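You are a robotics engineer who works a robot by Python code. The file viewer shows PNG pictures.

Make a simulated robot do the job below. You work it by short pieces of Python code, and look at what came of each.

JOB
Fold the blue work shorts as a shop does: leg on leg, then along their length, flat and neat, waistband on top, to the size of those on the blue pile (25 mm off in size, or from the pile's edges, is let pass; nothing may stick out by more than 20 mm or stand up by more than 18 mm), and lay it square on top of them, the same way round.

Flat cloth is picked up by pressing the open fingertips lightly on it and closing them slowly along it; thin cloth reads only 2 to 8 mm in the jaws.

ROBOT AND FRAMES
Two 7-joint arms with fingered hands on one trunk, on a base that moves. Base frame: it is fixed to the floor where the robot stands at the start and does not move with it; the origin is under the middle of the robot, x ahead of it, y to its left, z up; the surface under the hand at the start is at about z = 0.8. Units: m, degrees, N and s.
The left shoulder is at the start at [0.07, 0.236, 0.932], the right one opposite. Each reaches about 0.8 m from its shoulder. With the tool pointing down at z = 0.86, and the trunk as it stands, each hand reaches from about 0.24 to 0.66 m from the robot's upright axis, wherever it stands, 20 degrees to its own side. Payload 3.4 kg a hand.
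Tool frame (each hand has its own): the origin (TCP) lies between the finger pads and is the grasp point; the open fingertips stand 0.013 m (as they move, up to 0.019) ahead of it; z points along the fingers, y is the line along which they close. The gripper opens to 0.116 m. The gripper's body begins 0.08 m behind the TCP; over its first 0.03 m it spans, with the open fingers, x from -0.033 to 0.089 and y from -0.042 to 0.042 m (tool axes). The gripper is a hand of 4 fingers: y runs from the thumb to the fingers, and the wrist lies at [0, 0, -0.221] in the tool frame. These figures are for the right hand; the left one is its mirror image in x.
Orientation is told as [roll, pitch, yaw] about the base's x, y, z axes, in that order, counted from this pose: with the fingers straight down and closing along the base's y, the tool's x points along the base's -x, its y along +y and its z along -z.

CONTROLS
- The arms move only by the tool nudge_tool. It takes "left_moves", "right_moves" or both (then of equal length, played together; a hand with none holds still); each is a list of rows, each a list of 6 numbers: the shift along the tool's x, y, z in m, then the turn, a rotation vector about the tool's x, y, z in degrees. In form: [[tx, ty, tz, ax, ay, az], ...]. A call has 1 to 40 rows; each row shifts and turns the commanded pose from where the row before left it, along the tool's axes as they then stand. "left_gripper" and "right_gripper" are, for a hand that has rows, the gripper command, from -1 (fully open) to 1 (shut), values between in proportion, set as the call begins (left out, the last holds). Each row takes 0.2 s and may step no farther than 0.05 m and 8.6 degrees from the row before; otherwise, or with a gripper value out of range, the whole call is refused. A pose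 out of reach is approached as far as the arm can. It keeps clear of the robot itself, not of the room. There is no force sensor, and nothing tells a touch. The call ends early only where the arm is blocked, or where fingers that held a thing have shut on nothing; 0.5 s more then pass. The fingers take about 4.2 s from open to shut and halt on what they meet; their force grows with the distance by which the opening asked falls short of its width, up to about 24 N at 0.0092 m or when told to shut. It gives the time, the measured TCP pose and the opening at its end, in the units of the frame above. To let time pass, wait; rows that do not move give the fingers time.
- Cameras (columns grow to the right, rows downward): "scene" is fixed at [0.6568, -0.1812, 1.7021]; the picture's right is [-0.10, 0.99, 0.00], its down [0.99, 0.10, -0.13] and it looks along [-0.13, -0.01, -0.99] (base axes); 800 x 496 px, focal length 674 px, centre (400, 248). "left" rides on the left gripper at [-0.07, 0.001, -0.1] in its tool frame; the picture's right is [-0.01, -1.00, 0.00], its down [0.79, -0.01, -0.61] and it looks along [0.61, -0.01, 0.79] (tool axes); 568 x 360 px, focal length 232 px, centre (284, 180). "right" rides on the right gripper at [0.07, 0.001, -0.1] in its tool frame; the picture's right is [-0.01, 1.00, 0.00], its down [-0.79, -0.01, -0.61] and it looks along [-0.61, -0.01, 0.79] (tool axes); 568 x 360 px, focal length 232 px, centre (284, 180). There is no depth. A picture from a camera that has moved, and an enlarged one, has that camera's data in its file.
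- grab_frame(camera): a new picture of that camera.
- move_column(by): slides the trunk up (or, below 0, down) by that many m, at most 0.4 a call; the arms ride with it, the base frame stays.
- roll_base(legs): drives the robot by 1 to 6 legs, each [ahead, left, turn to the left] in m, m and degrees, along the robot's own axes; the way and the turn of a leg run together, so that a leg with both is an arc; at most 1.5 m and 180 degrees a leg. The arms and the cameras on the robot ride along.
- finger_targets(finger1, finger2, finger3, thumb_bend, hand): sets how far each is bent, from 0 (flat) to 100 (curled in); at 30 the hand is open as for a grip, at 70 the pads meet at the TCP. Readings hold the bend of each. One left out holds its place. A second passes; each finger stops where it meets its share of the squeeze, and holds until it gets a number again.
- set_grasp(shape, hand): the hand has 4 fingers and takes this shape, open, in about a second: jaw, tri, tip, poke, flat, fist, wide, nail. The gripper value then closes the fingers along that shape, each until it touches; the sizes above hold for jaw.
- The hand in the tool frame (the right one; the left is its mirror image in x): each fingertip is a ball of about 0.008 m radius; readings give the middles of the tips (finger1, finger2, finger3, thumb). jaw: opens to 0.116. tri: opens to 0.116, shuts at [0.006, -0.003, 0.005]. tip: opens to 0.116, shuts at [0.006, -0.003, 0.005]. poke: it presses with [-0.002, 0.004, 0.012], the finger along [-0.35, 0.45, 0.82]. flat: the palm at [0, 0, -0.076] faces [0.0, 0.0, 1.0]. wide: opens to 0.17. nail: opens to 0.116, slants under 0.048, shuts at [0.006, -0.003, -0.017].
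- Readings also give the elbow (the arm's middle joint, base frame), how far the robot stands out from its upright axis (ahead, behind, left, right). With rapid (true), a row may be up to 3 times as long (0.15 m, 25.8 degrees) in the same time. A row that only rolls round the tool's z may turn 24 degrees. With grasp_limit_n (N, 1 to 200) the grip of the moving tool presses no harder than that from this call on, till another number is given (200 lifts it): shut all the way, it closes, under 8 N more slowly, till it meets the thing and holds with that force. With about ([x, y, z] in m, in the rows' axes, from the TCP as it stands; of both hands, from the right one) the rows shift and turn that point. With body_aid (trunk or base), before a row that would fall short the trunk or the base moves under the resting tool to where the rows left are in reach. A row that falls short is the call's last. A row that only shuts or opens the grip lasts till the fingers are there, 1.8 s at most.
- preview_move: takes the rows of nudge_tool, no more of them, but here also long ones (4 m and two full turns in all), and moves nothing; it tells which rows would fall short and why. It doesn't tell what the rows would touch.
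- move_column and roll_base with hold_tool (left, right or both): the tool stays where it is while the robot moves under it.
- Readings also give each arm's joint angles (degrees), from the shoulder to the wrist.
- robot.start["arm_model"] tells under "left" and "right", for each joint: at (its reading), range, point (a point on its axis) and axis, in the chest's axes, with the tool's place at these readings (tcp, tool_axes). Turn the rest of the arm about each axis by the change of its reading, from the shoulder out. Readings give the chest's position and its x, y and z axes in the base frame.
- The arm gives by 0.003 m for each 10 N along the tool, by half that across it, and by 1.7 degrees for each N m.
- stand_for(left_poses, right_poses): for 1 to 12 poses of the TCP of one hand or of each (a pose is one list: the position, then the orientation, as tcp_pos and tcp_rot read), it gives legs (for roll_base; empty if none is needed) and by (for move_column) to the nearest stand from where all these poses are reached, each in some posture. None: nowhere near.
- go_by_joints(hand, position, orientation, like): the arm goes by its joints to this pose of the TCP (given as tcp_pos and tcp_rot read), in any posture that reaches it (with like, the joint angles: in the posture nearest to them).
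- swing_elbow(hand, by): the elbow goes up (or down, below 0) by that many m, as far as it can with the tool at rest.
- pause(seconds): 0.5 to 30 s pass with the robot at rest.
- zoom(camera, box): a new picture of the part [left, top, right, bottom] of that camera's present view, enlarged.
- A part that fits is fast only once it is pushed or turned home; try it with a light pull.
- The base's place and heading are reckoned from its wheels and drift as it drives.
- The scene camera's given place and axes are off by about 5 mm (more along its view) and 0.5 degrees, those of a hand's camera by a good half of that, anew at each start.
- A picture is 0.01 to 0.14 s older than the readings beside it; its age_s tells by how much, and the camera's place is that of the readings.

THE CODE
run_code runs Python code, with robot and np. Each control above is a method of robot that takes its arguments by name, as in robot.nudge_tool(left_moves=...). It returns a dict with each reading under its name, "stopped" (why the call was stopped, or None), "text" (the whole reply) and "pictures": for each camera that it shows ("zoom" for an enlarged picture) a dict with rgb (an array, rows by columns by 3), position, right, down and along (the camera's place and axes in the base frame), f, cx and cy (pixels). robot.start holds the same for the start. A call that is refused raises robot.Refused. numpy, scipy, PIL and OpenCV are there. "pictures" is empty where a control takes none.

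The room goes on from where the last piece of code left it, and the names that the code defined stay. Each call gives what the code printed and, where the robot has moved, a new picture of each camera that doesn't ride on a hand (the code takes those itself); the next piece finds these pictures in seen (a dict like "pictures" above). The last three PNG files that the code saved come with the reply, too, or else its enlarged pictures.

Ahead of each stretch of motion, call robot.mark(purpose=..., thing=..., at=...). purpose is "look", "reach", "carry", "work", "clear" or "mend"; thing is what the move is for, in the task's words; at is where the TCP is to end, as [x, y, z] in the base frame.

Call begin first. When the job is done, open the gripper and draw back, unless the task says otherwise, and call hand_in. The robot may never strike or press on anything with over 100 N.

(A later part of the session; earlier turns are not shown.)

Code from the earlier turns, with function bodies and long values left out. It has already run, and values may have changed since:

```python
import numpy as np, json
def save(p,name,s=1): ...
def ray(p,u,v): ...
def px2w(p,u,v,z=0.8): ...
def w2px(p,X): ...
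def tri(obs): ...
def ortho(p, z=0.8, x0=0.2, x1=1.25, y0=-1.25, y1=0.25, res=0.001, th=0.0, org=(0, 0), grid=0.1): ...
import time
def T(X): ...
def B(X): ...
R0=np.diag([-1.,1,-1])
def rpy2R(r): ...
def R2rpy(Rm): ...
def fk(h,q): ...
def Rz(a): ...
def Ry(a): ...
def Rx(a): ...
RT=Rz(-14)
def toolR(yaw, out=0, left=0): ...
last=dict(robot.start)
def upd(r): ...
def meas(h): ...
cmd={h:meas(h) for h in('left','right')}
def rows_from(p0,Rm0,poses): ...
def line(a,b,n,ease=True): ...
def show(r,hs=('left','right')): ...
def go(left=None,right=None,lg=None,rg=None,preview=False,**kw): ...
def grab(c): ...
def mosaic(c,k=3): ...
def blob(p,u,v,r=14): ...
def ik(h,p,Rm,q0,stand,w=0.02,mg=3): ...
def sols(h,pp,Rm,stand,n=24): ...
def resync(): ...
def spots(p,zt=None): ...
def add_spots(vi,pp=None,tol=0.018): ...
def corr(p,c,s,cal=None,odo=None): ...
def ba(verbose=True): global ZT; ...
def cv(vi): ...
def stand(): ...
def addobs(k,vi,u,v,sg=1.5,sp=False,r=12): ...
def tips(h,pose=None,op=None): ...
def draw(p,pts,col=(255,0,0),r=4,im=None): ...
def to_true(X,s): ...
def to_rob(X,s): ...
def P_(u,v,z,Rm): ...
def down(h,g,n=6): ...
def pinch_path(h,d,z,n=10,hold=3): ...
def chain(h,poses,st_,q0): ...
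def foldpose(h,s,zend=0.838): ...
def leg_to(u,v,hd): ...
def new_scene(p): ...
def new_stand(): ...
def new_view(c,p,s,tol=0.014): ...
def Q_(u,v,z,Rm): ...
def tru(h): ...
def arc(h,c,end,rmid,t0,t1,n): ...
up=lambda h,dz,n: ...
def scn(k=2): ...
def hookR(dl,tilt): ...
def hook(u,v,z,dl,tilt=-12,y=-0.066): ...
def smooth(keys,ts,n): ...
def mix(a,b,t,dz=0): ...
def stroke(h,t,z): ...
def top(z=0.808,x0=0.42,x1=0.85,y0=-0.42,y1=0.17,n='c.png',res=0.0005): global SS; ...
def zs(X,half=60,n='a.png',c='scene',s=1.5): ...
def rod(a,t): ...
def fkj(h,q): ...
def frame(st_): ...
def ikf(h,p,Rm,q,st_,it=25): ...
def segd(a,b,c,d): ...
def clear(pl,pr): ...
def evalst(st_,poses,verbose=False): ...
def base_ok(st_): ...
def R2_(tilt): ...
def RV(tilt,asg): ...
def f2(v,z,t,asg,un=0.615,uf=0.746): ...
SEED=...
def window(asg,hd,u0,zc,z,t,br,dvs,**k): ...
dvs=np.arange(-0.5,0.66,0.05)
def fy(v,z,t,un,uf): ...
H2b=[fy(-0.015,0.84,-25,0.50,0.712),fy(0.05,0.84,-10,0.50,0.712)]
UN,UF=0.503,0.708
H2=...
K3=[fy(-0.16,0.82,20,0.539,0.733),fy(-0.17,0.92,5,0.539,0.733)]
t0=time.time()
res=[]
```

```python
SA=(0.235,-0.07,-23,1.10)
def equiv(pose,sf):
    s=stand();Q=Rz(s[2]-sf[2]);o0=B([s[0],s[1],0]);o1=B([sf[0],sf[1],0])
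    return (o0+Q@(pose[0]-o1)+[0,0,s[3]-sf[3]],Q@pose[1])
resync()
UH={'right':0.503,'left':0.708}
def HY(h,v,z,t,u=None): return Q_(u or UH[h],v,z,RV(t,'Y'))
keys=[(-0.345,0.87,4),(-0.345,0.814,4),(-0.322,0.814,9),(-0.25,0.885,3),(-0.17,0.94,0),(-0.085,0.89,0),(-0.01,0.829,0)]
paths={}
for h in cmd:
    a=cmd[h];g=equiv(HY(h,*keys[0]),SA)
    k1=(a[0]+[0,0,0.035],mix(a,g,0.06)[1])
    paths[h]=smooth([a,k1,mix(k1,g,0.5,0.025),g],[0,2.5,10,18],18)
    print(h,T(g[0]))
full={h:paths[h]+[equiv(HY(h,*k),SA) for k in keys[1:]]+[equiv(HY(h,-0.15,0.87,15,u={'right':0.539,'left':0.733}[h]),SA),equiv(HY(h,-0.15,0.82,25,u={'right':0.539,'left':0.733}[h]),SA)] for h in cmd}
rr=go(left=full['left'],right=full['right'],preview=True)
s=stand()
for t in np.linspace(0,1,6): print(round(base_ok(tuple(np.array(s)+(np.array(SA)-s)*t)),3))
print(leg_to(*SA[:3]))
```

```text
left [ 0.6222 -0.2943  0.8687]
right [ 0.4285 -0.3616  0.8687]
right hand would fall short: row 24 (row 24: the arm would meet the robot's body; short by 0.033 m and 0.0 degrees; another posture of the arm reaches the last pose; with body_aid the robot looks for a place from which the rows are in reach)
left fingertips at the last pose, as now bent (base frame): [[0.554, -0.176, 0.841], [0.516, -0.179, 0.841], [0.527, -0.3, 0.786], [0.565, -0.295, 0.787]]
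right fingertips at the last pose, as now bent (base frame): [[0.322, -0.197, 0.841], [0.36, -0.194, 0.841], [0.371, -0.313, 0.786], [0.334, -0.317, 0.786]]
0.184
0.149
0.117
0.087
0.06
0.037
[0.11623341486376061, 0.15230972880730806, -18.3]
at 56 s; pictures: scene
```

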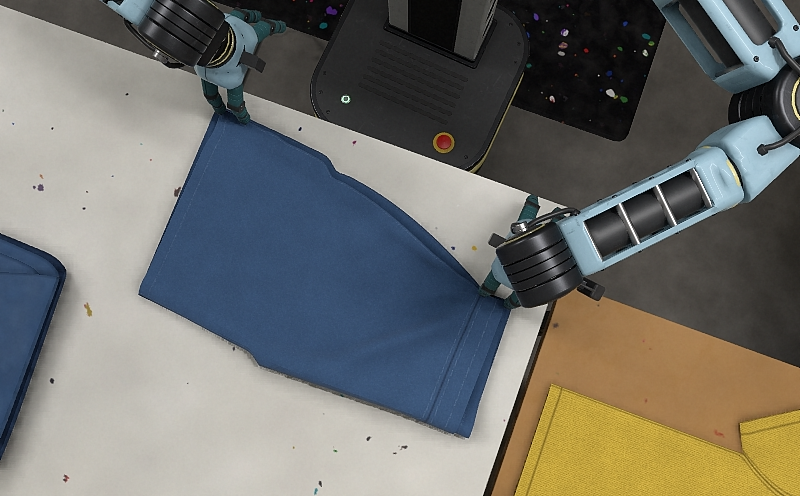

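```python
def HY(h,v,z,t,u=None,o=0): return Q_(u or UH[h],v,z,RT@Rx(t)@Ry(-o)@R0)
def tryst(SA,o_end,t_end=0):
    keys=[(-0.345,0.87,4,0),(-0.345,0.814,4,0),(-0.322,0.814,9,0),(-0.25,0.885,3,0),(-0.17,0.94,0,0.3),(-0.085,0.89,0,0.7),(-0.01,0.829,t_end,1)]
    paths={};full={}
    for h in cmd:
        a=cmd[h];g=equiv(HY(h,*keys[0][:3]),SA)
        k1=(a[0]+[0,0,0.035],mix(a,g,0.06)[1])
        paths[h]=smooth([a,k1,mix(k1,g,0.5,0.025),g],[0,2.5,10,18],18)
        uu={'right':0.539,'left':0.733}[h]
        full[h]=paths[h]+[equiv(HY(h,*k[:3],o=k[3]*o_end*(h=='right')),SA) for k in keys[1:]]+[equiv(HY(h,-0.15,0.87,15,u=uu),SA),equiv(HY(h,-0.15,0.82,25,u=uu),SA)]
    a={h+'_moves':rows_from(*cmd[h],full[h]) for h in cmd}
    t=robot.preview_move(**a)['text'];print(SA,o_end,t_end,round(base_ok(SA),3),'|'.join(l for l in t.split('\n') if 'fingertips' not in l))
    return paths
for SA_,o,t in [((0.235,-0.07,-23,1.10),-12,0),((0.215,-0.07,-21,1.10),0,0),((0.215,-0.07,-21,1.10),-8,0),((0.225,-0.085,-19,1.10),-10,0),((0.22,-0.065,-23,1.10),-10,0),((0.22,-0.065,-23,1.10),-12,-10)]:
    tryst(SA_,o,t)
```

```text
(0.235, -0.07, -23, 1.1) -12 0 0.037 every row is in reach
(0.215, -0.07, -21, 1.1) 0 0 0.039 left hand would fall short: row 18, 19, 20 (row 18: joint 2 at its end (1 is at the shoulder); short by 0.017 m and 2.0 degrees; another posture of the arm reaches the last pose; with body_aid the robot looks for a place from which the rows are in reach)
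(0.215, -0.07, -21, 1.1) -8 0 0.039 left hand would fall short: row 18, 19, 20 (row 18: joint 2 at its end (1 is at the shoulder); short by 0.017 m and 2.0 degrees; another posture of the arm reaches the last pose; with body_aid the robot looks for a place from which the rows are in reach)
(0.225, -0.085, -19, 1.1) -10 0 0.043 left hand would fall short: row 18, 19, 20 (row 18: joint 2 at its end (1 is at the shoulder); short by 0.006 m and 1.0 degrees; another posture of the arm reaches the last pose; with body_aid the robot looks for a place from which the rows are in reach)
(0.22, -0.065, -23, 1.1) -10 0 0.038 left hand would fall short: row 18, 19, 20 (row 18: joint 2 at its end (1 is at the shoulder); short by 0.006 m and 1.0 degrees; another posture of the arm reaches the last pose; with body_aid the robot looks for a place from which the rows are in reach)
(0.22, -0.065, -23, 1.1) -12 -10 0.038 left hand would fall short: row 18, 19, 20 (row 18: joint 2 at its end (1 is at the shoulder); short by 0.006 m and 1.0 degrees; another posture of the arm reaches the last pose; with body_aid the robot looks for a place from which the rows are in reach)|right hand would fall short: row 24 (row 24: joint 2 at its end (1 is at the shoulder); short by 0.012 m and 1.0 degrees; another posture of the arm reaches the last pose; with body_aid the robot looks for a place from which the rows are in reach)
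at 56 s; pictures: scene
```

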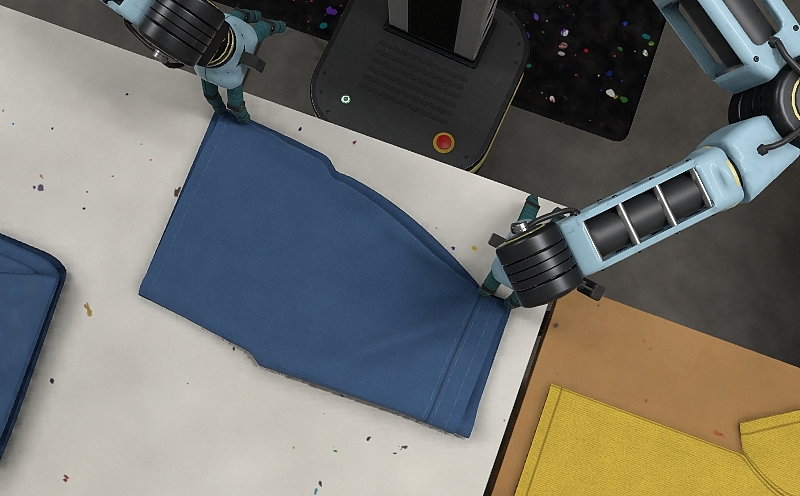

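```python
SA=(0.238,-0.07,-23.5,1.10)
paths=tryst(SA,-13)
robot.mark(purpose='reach',thing='hem corners of the shorts, both legs',at=list(map(float,HY('right',-0.345,0.814,4)[0])))
r=go(left=paths['left'],right=paths['right'],lg=0.12,rg=0.12)
if r['stopped'] is None:
    r=upd(robot.roll_base(legs=[leg_to(*SA[:3])]));resync();show(r)
    R6m=mosaic('right',2);L6m=mosaic('left',2);save(R6m,'a.png');save(L6m,'b.png');top()
```

```text
(0.238, -0.07, -23.5, 1.1) -13 0 0.037 every row is in reach
t 61.2 stopped None
left T [ 0.6209 -0.292   0.8689] err mm [ 0.7 -1.4  0.2] rot err [-0.1  0.5  0.3] open 0.0508 bend [53.0, 52.0, 53.0, 53.0] q [87.6, -11.7, -85.3, 43.1, -96.2, 95.4, -11.1] elbow [ 0.4319 -0.0582  1.089 ]
right T [ 0.4276 -0.3595  0.8687] err mm [0.4 0.  0. ] rot err [-0.1  0.2  0.2] open 0.05 bend [53.0, 53.0, 53.0, 53.0] q [72.4, 55.4, -73.1, 133.4, 86.1, -95.3, -37.9] elbow [ 0.2974 -0.6473  1.052 ]
base T [ 0.0863 -0.1895] -4.699999999999999 chest [0.0564, -0.2074, 1.0989] [0.013, -0.0056, 0.9999]
t 63.4 stopped None
left T [ 0.7113 -0.3332  0.8681] err mm [0. 0. 0.] rot err [-0. -0.  0.] open 0.0508 bend [53.0, 52.0, 53.0, 53.0] q [87.5, -15.3, -85.7, 35.0, -96.4, 94.6, -15.5] elbow [ 0.5932 -0.0644  1.089 ]
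right T [ 0.5057 -0.3359  0.8679] err mm [0. 0. 0.] rot err [-0. -0.  0.] open 0.05 bend [53.0, 53.0, 53.0, 53.0] q [72.3, 54.5, -73.4, 130.8, 86.0, -95.2, -39.6] elbow [ 0.2963 -0.5682  1.05  ]
base T [ 0.2407 -0.066 ] -22.6 chest [0.2185, -0.124, 1.0975] [0.0012, -0.0028, 1.0]
at 63 s; pictures: scene, a.png, b.png, c.png
```

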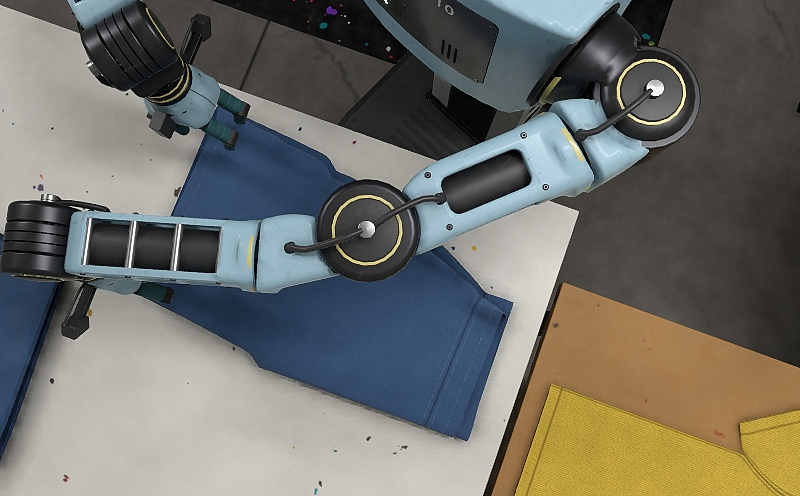

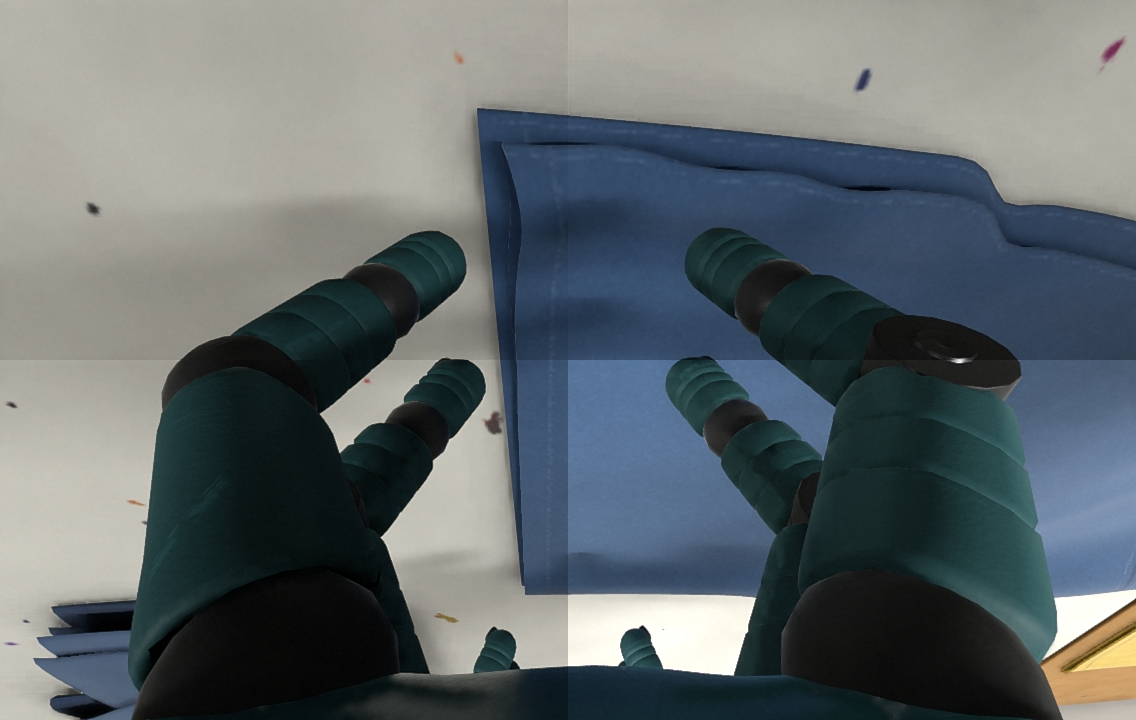

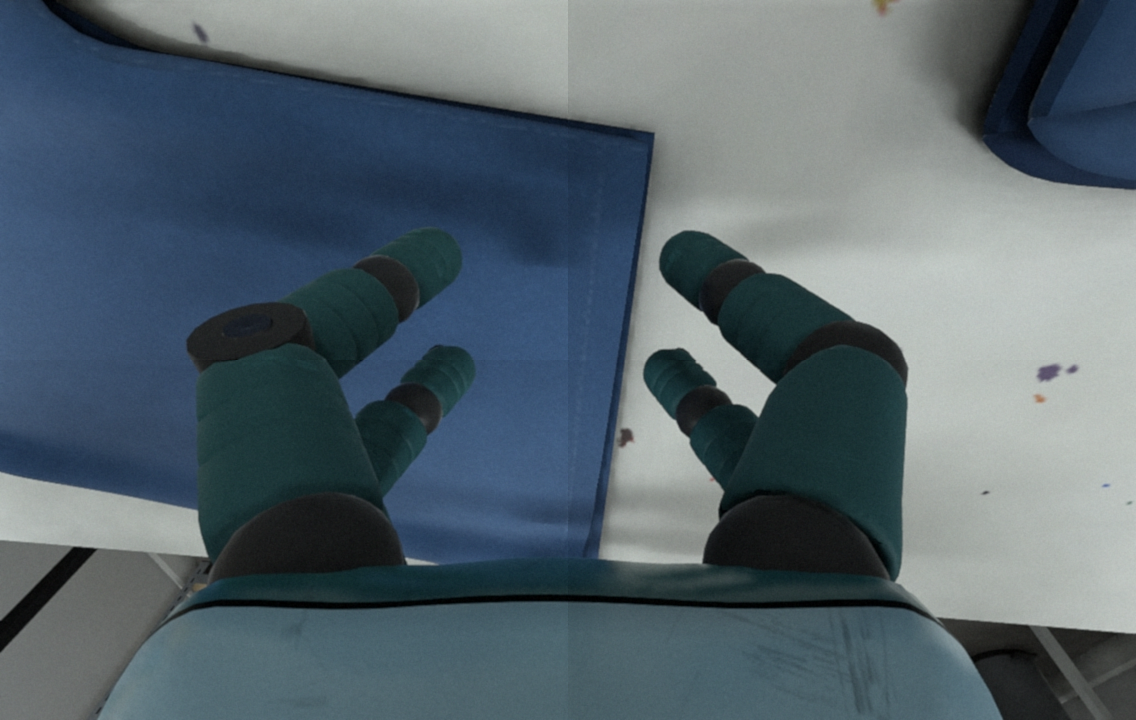

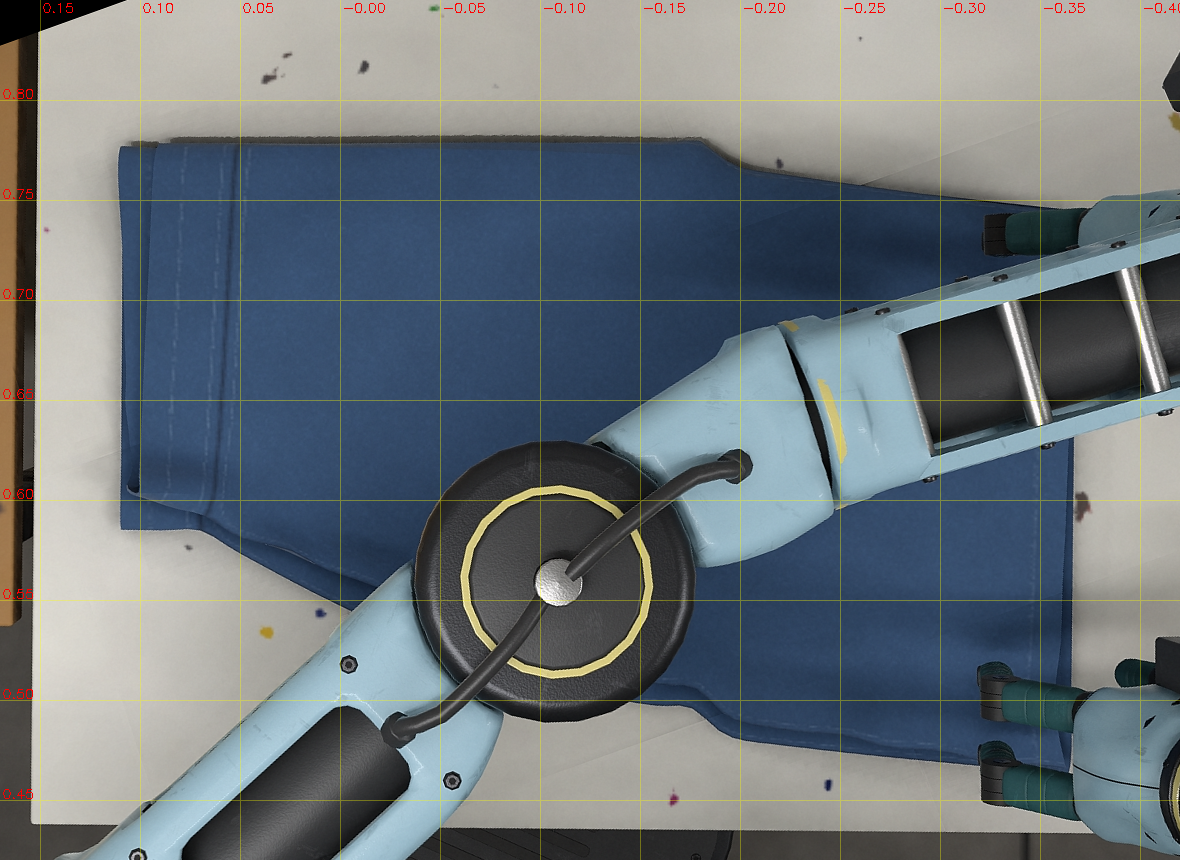

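```python
SN=new_stand()
new_view('right',R6m,SN);new_view('left',L6m,SN)
ba(False)
za=zs([0.61,0.08,0.81],42,'a.png')
for h,c,m in(('right','right',R6m),('left','left',L6m)):
    p=corr(m,c,SN);print(h,T(to_true(meas(h)[0],SN)))
    pts={'right':[(478,109,0.804),(502,144,0.809),(495,280,0.803),(520,230,0.81),(525,594,0.803)],'left':[(654,133,0.802),(645,141,0.808),(630,330,0.802)]}[h]
    for u,v,z in pts: print('  ',T(px2w(p,u,v,z)))
```

```text
right 6 [('sH', array([ 0.6, -4.1])), ('sD', array([-0.4, -4.1])), ('sB', array([-1.3, -4.5])), ('sM', array([-2.2, -5.9])), ('sN', array([-2.5, -6. ]))]
left 4 [('sC', array([-1.4, -6.3])), ('sA', array([-1.5, -5.9])), ('sB', array([-1.3, -5.7]))]
ZT 0.7975 +- 0.0022 rms 0.49
scene [ 3.8  0.2 -8.5] [ 0.26 -0.2   0.27]
right [-2.1 -0.6  8.8] [ 0.32  0.27 -0.05]
left [ 0.2  1.3 -4.5] [ 0.07  0.24 -0.18]
odo 1 [ 0.  -1.6] -0.26
odo 2 [-0.2  1.7] -0.84
odo 3 [ 2.2 -0.8] -1.3
  big ('wbc', 2) [-2.7  0.3]
right [ 0.5018 -0.3421  0.8679]
   [ 0.4611 -0.3661  0.804 ]
   [ 0.4697 -0.3596  0.809 ]
   [ 0.5175 -0.3664  0.803 ]
   [ 0.496  -0.3558  0.81  ]
   [ 0.7506 -0.3679  0.803 ]
left [ 0.7075 -0.344   0.8681]
   [ 0.7469 -0.3689  0.802 ]
   [ 0.7456 -0.3657  0.808 ]
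   [ 0.6685 -0.369   0.802 ]
at 63 s; pictures: a.png
```

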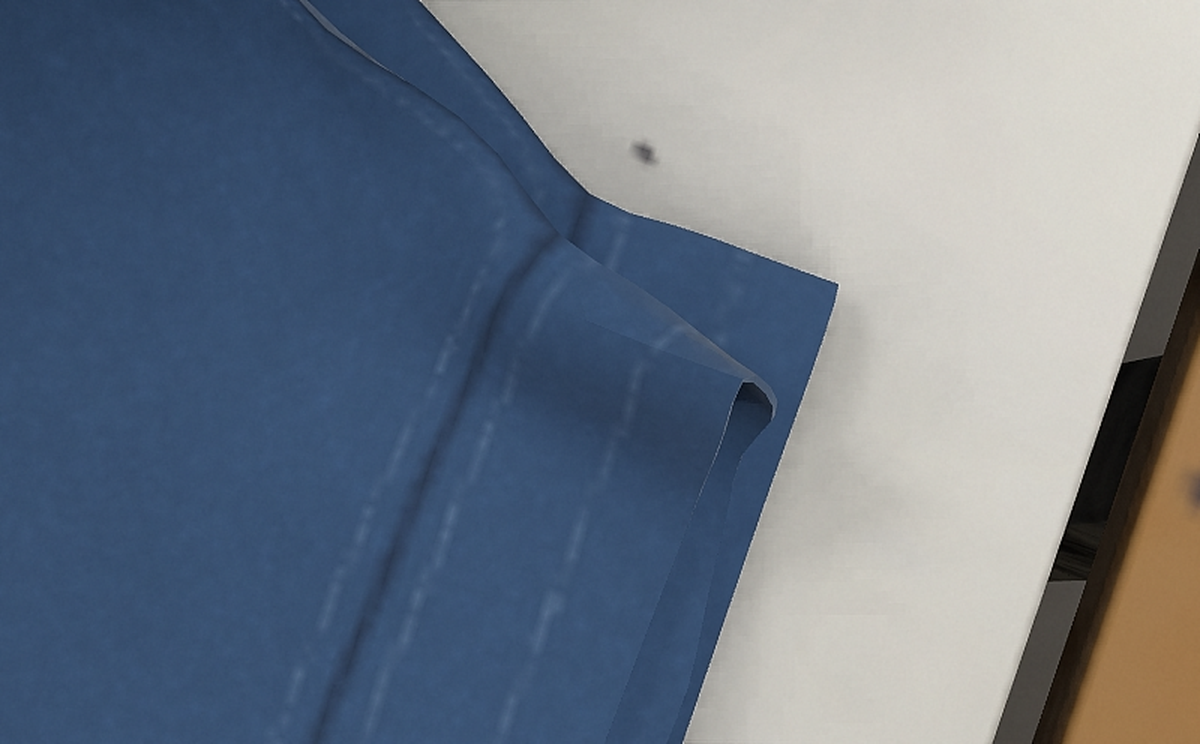

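```python
VH={'right':-0.344,'left':-0.346}
g={h:HY(h,VH[h],0.8138,3.5) for h in cmd}
pl,pr=down('left',g['left']),down('right',g['right'])
rr=go(left=pl,right=pr,preview=True)
if 'every row' in rr['text']:
    r=go(left=pl,right=pr)
    for h in cmd: print(T(to_true(tips(h),SN)))
    save(robot.zoom(camera='right',box=[190,70,380,230])['pictures']['zoom'],'a.png',2)
    save(robot.zoom(camera='left',box=[190,70,380,230])['pictures']['zoom'],'b.png',2)
```

```text
every row is in reach
left fingertips at the last pose, as now bent (base frame): [[0.637, -0.468, 0.812], [0.6, -0.459, 0.812], [0.585, -0.524, 0.808], [0.622, -0.532, 0.808]]
right fingertips at the last pose, as now bent (base frame): [[0.4, -0.414, 0.812], [0.437, -0.422, 0.812], [0.422, -0.487, 0.808], [0.386, -0.479, 0.808]]
t 65.0 stopped None
left T [ 0.7119 -0.335   0.8155] err mm [-0.   0.1  1.7] rot err [ 0.  -0.  -0.1] open 0.0508 bend [53.0, 52.0, 53.0, 52.0] q [82.2, -17.4, -88.4, 30.7, -98.3, 88.8, -17.9] elbow [ 0.5845 -0.0707  1.064 ]
right T [ 0.5075 -0.3377  0.816 ] err mm [0.5 0.1 2.2] rot err [ 0.  -0.  -0.1] open 0.0504 bend [52.0, 53.0, 53.0, 53.0] q [66.6, 54.4, -78.1, 129.1, 77.1, -90.1, -40.9] elbow [ 0.2914 -0.5653  1.031 ]
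base T [ 0.2408 -0.0659] -22.6 chest [0.2182, -0.1231, 1.0977] [0.0009, -0.0019, 1.0]
[[ 0.7272 -0.3133  0.8143]
 [ 0.689  -0.3119  0.8126]
 [ 0.6895 -0.378   0.8081]
 [ 0.7268 -0.3781  0.8085]]
[[ 0.4851 -0.3103  0.813 ]
 [ 0.5217 -0.3108  0.8125]
 [ 0.5232 -0.3764  0.8085]
 [ 0.4857 -0.3764  0.8083]]
at 65 s; pictures: scene, a.png, b.png
```

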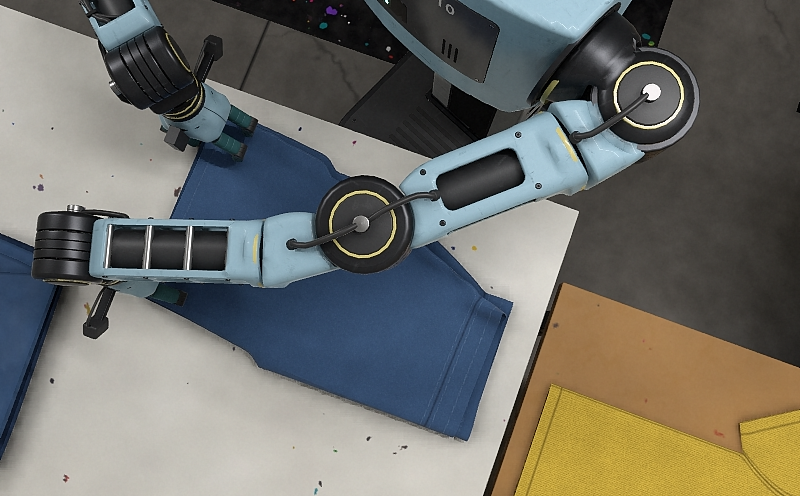

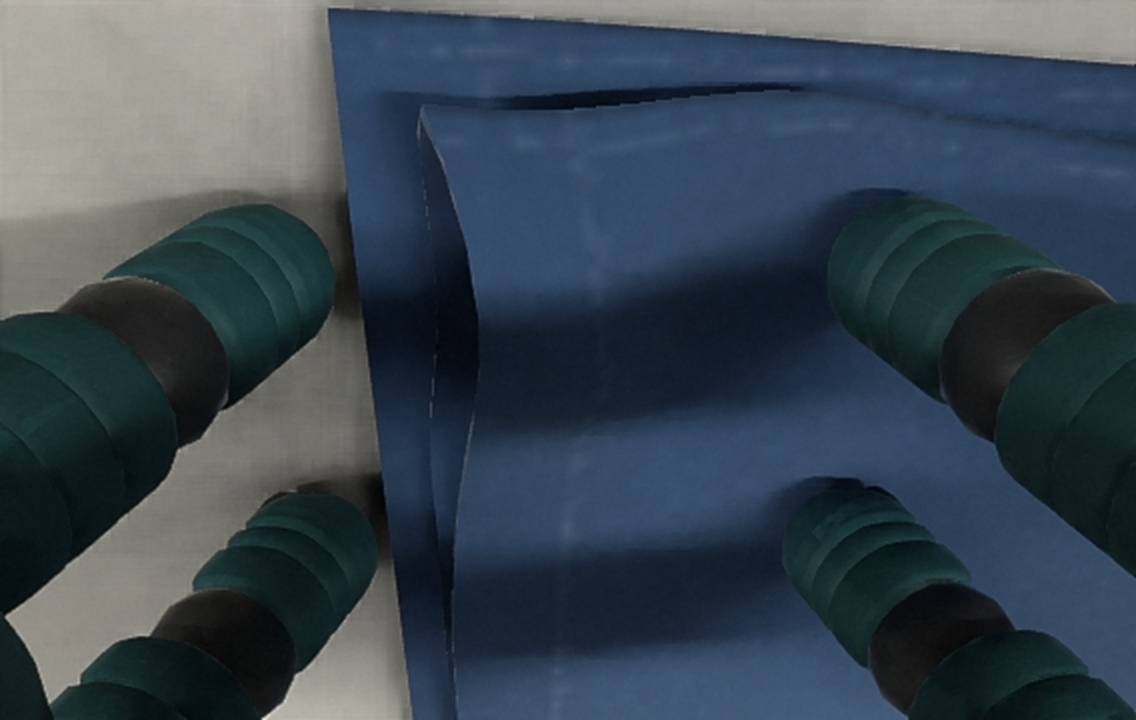

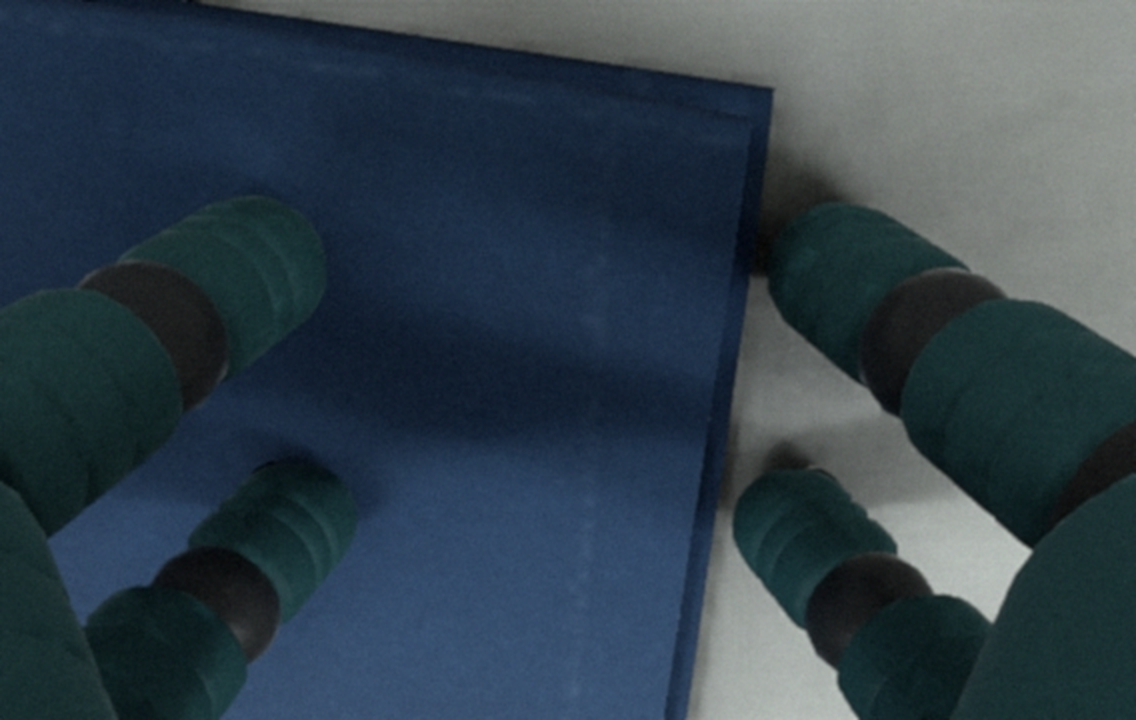

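```python
def closing(h,v0,op,dzs,tmax,zc,u=None,n=None,hold=3):
    n=n or int(round(op/0.0276/0.2));out=[]
    for i in range(1,n+hold+1):
        t=min(1,i/n);sep=op+0.016-(op-0.004)*t
        tl=min(tmax,np.degrees(np.arcsin(min(0.9,dzs/sep))))
        out.append(HY(h,v0+(op-0.004)/2*t,zc-(dzs-sep*np.sin(np.radians(tl)))/2,tl,u=u))
    return out
pl=closing('left',VH['left'],0.05,0.004,9,0.8135);pr=closing('right',VH['right'],0.05,0.004,9,0.8135)
rr=go(left=pl,right=pr,preview=True)
if 'every row' in rr['text']:
    r=go(left=pl,right=pr,lg=1,rg=1)
    print(last['left_fingertips'],last['right_fingertips'])
    save(robot.zoom(camera='right',box=[190,70,380,230])['pictures']['zoom'],'a.png',2)
    save(robot.zoom(camera='left',box=[190,70,380,230])['pictures']['zoom'],'b.png',2)
```

```text
every row is in reach
left fingertips at the last pose, as now bent (base frame): [[0.642, -0.446, 0.815], [0.605, -0.436, 0.814], [0.591, -0.501, 0.804], [0.628, -0.509, 0.804]]
right fingertips at the last pose, as now bent (base frame): [[0.405, -0.392, 0.814], [0.442, -0.4, 0.814], [0.427, -0.464, 0.804], [0.391, -0.456, 0.804]]
t 68.0 stopped None
left T [ 0.7105 -0.3112  0.8159] err mm [-0.9  1.   2.8] rot err [-0.1  0.2 -0.1] open 0.002 bend [68.0, 71.0, 67.0, 70.0] q [82.4, -16.4, -89.8, 32.2, -98.3, 93.5, -17.4] elbow [ 0.5876 -0.0668  1.064 ]
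right T [ 0.5072 -0.3143  0.817 ] err mm [0.8 0.5 3.9] rot err [ 0.1 -0.1 -0.2] open 0.0032 bend [68.0, 75.0, 61.0, 70.0] q [64.8, 54.0, -76.6, 128.9, 80.0, -86.6, -41.0] elbow [ 0.2909 -0.5634  1.026 ]
base T [ 0.2408 -0.0658] -22.6 chest [0.2175, -0.122, 1.0975] [0.0002, -0.001, 1.0]
[[-0.0186, 0.0108, 0.0047], [0.0187, 0.0053, 0.0056], [0.0189, -0.0134, 0.0025], [-0.0188, -0.0073, 0.0055]] [[0.0196, 0.011, 0.0051], [-0.0187, -0.0018, 0.0023], [-0.019, -0.0212, 0.0023], [0.018, -0.0067, 0.005]]
at 68 s; pictures: scene, a.png, b.png
```

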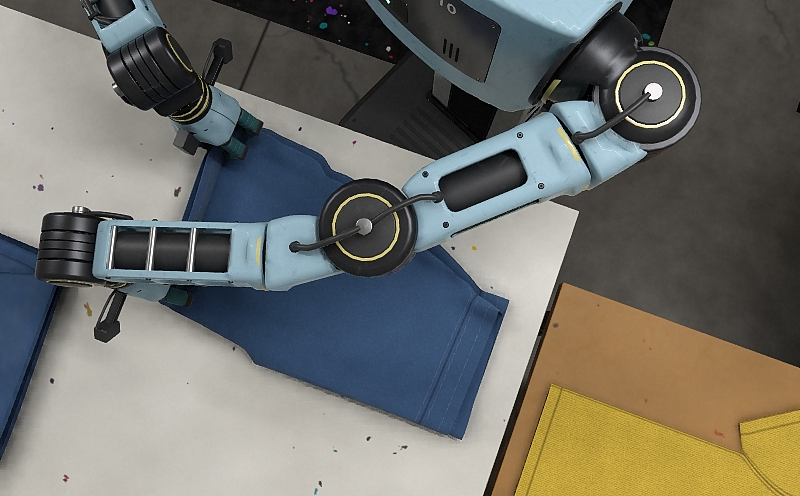

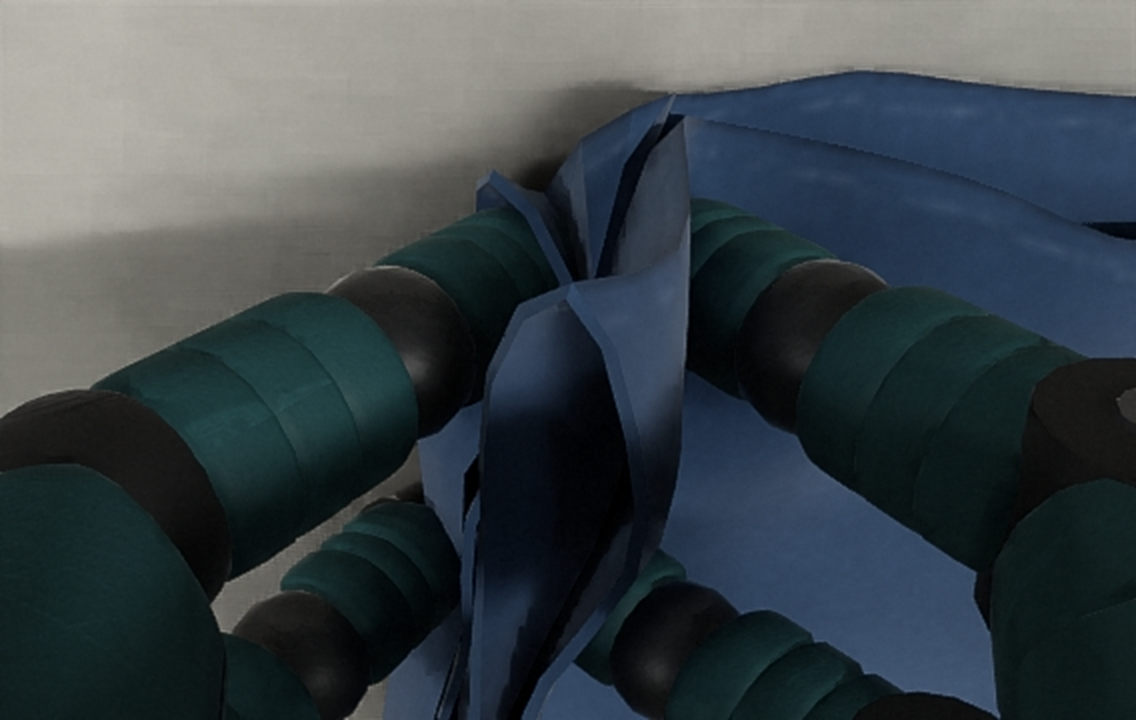

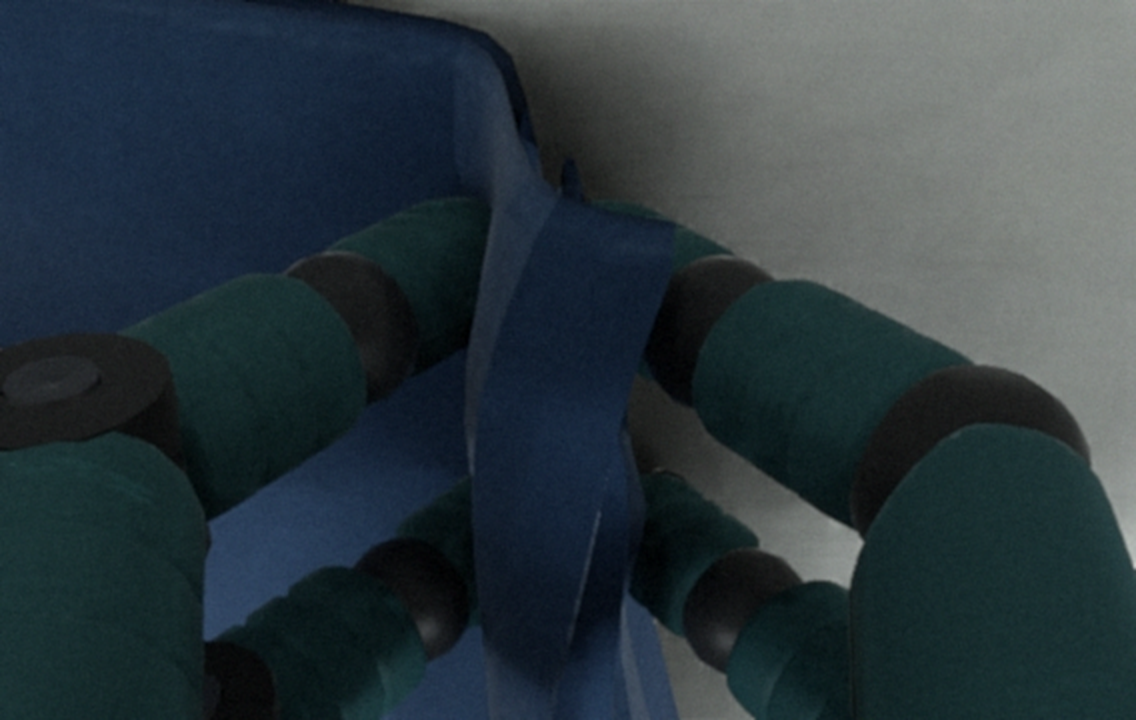

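```python
v0_={h:tru(h)[1] for h in cmd};print(v0_)
VE=-0.018;ZE=0.829
def hem(h,s):
    v=v0_[h]+(VE-v0_[h])*s;W=(VE-v0_[h])/2
    x=2*s-1;z=0.817+(ZE-0.817)*s+W*(0.55*(np.sqrt(1.04)-np.sqrt(x*x+0.04))+0.37*np.sqrt(max(0,1-x*x)))
    return HY(h,v,z,np.interp(s,[0,0.5,1],[9,0,0]),o=(np.interp(s,[0,0.35,0.9,1],[0,0,-14,-14]) if h=='right' else 0))
s1=np.array([0.008,0.03,0.07,0.13,0.2,0.28,0.36,0.43,0.48,0.5])
s2=np.array([0.52,0.57,0.64,0.72,0.80,0.87,0.92,0.96,0.985,1.0])
print([T(hem('left',s)[0])[1:].round(3) for s in np.r_[s1,s2]])
rr=go(left=[hem('left',s) for s in np.r_[s1,s2]],right=[hem('right',s) for s in np.r_[s1,s2]],preview=True)
robot.mark(purpose='work',thing='fold the shorts along their length',at=list(map(float,hem('right',1)[0])))
r=go(left=[hem('left',s) for s in s1],right=[hem('right',s) for s in s1])
save(mosaic('right',2),'a.png');save(mosaic('left',2),'b.png');top()
```

```text
{'left': np.float64(-0.32299999999999995), 'right': np.float64(-0.3209999999999999)}
[array([-0.31 ,  0.828]), array([-0.303,  0.842]), array([-0.291,  0.858]), array([-0.273,  0.878]), array([-0.251,  0.897]), array([-0.227,  0.916]), array([-0.202,  0.932]), array([-0.181,  0.943]), array([-0.166,  0.948]), array([-0.16 ,  0.948]), array([-0.154,  0.948]), array([-0.138,  0.945]), array([-0.117,  0.936]), array([-0.093,  0.921]), array([-0.068,  0.904]), array([-0.047,  0.887]), array([-0.032,  0.872]), array([-0.019,  0.857]), array([-0.012,  0.845]), array([-0.007,  0.829])]
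every row is in reach
left fingertips at the last pose, as now bent (base frame): [[0.704, -0.171, 0.824], [0.666, -0.167, 0.825], [0.662, -0.186, 0.826], [0.7, -0.188, 0.824]]
right fingertips at the last pose, as now bent (base frame): [[0.466, -0.118, 0.829], [0.5, -0.139, 0.823], [0.495, -0.157, 0.822], [0.463, -0.136, 0.829]]
t 70.9 stopped None
left T [ 0.7076 -0.1588  0.9466] err mm [-0.3  0.9 -1.6] rot err [-0.   0.2 -0.1] open 0.0016 bend [68.0, 72.0, 67.0, 70.0] q [92.8, 31.3, -80.8, 96.8, -86.2, 100.2, -0.2] elbow [0.669 0.14  1.114]
right T [ 0.5043 -0.1621  0.9472] err mm [ 1.3  1.2 -0.2] rot err [-0.2  0.1  0.1] open 0.0032 bend [68.0, 75.0, 62.0, 70.0] q [92.5, 14.5, -78.3, 118.6, 101.8, -100.5, -8.3] elbow [ 0.4486 -0.4519  1.114 ]
base T [ 0.2408 -0.0659] -22.6 chest [0.22, -0.1227, 1.0967] [0.0026, -0.0016, 1.0]
at 71 s; pictures: scene, a.png, b.png, c.png
```

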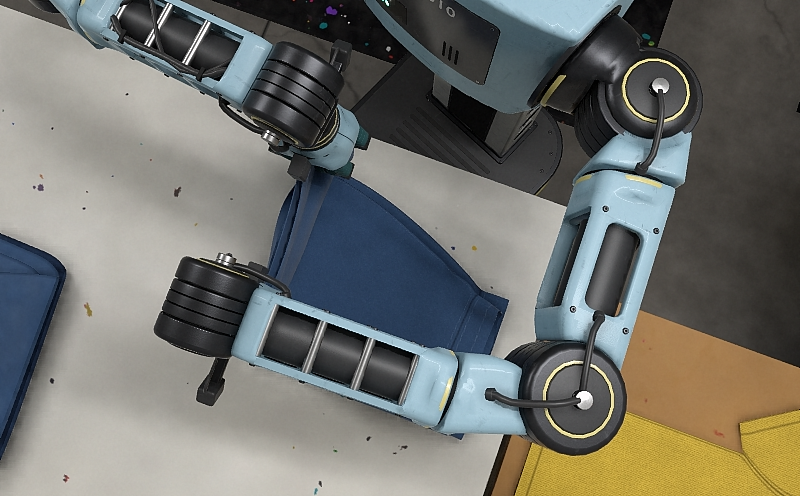

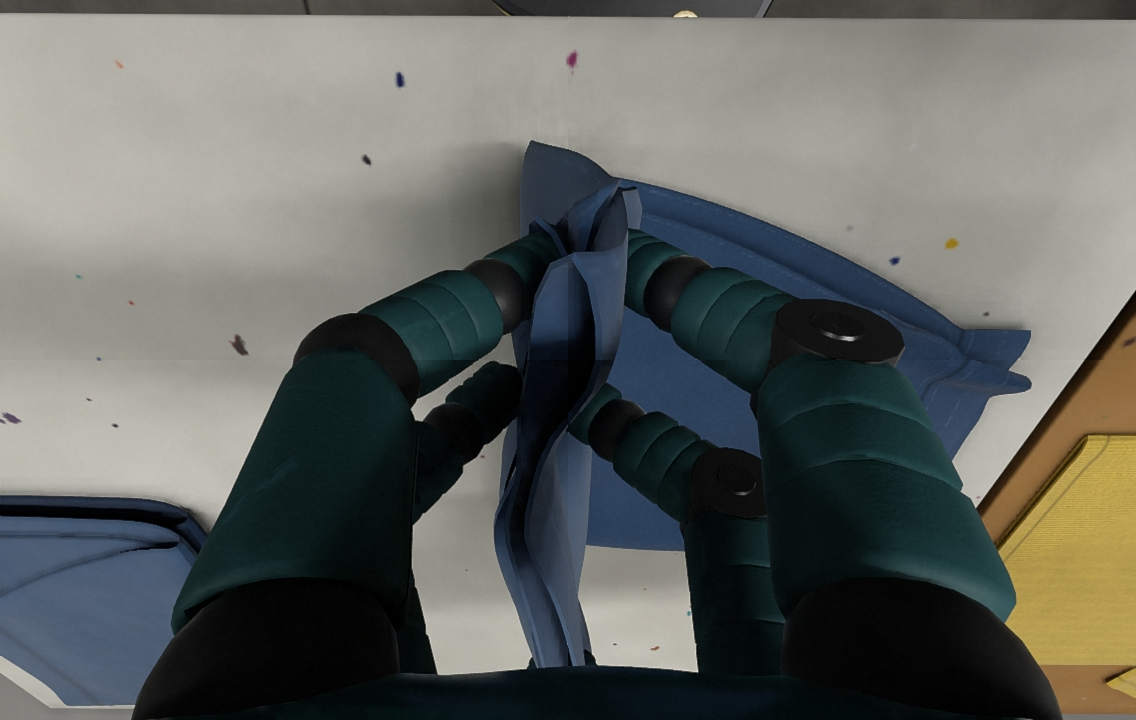

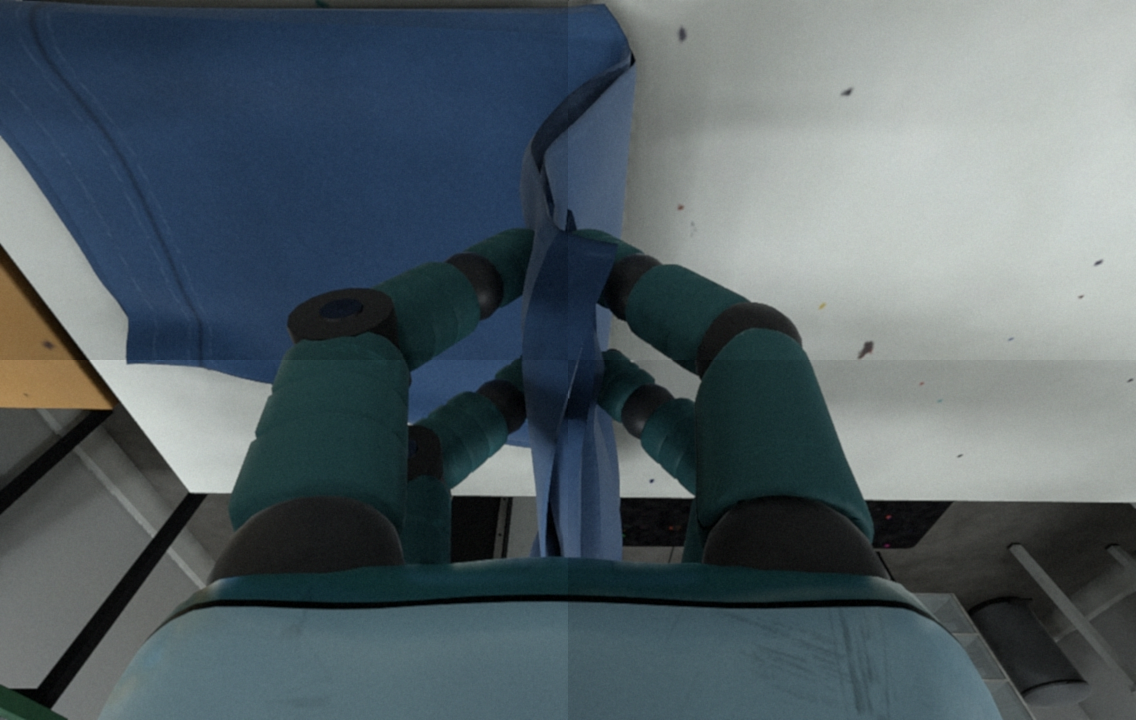

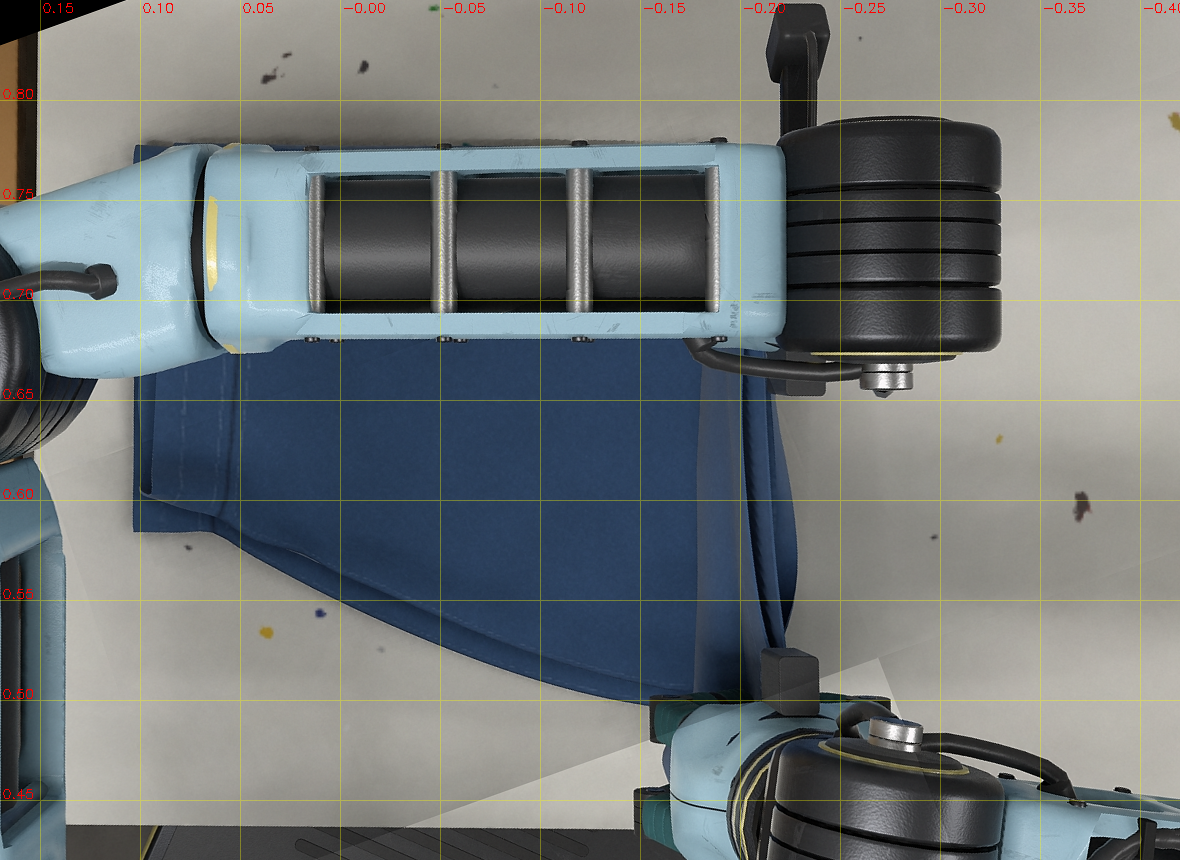

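```python
r=go(left=[hem('left',s) for s in s2],right=[hem('right',s) for s in s2])
R7m=mosaic('right',2);L7m=mosaic('left',2)
save(R7m,'a.png');save(L7m,'b.png');top(z=0.812)
```

```text
t 73.7 stopped None
left T [ 0.7029 -0.005   0.8289] err mm [-1.6  2.2 -0.1] rot err [-0.   0.4 -0.2] open 0.0016 bend [68.0, 71.0, 67.0, 70.0] q [78.4, 63.9, -85.7, 120.5, -97.2, 87.4, -9.7] elbow [0.6169 0.2868 1.07  ]
right T [ 0.5019 -0.01    0.8306] err mm [2.4 1.9 1.6] rot err [-0.2 -0.3  0.4] open 0.0032 bend [68.0, 75.0, 62.0, 70.0] q [81.1, -17.1, -93.4, 88.0, 94.9, -91.2, -8.7] elbow [ 0.4854 -0.3057  1.056 ]
base T [ 0.2408 -0.0659] -22.6 chest [0.2199, -0.1206, 1.0969] [0.0024, 0.0003, 1.0]
at 74 s; pictures: scene, a.png, b.png, c.png
```

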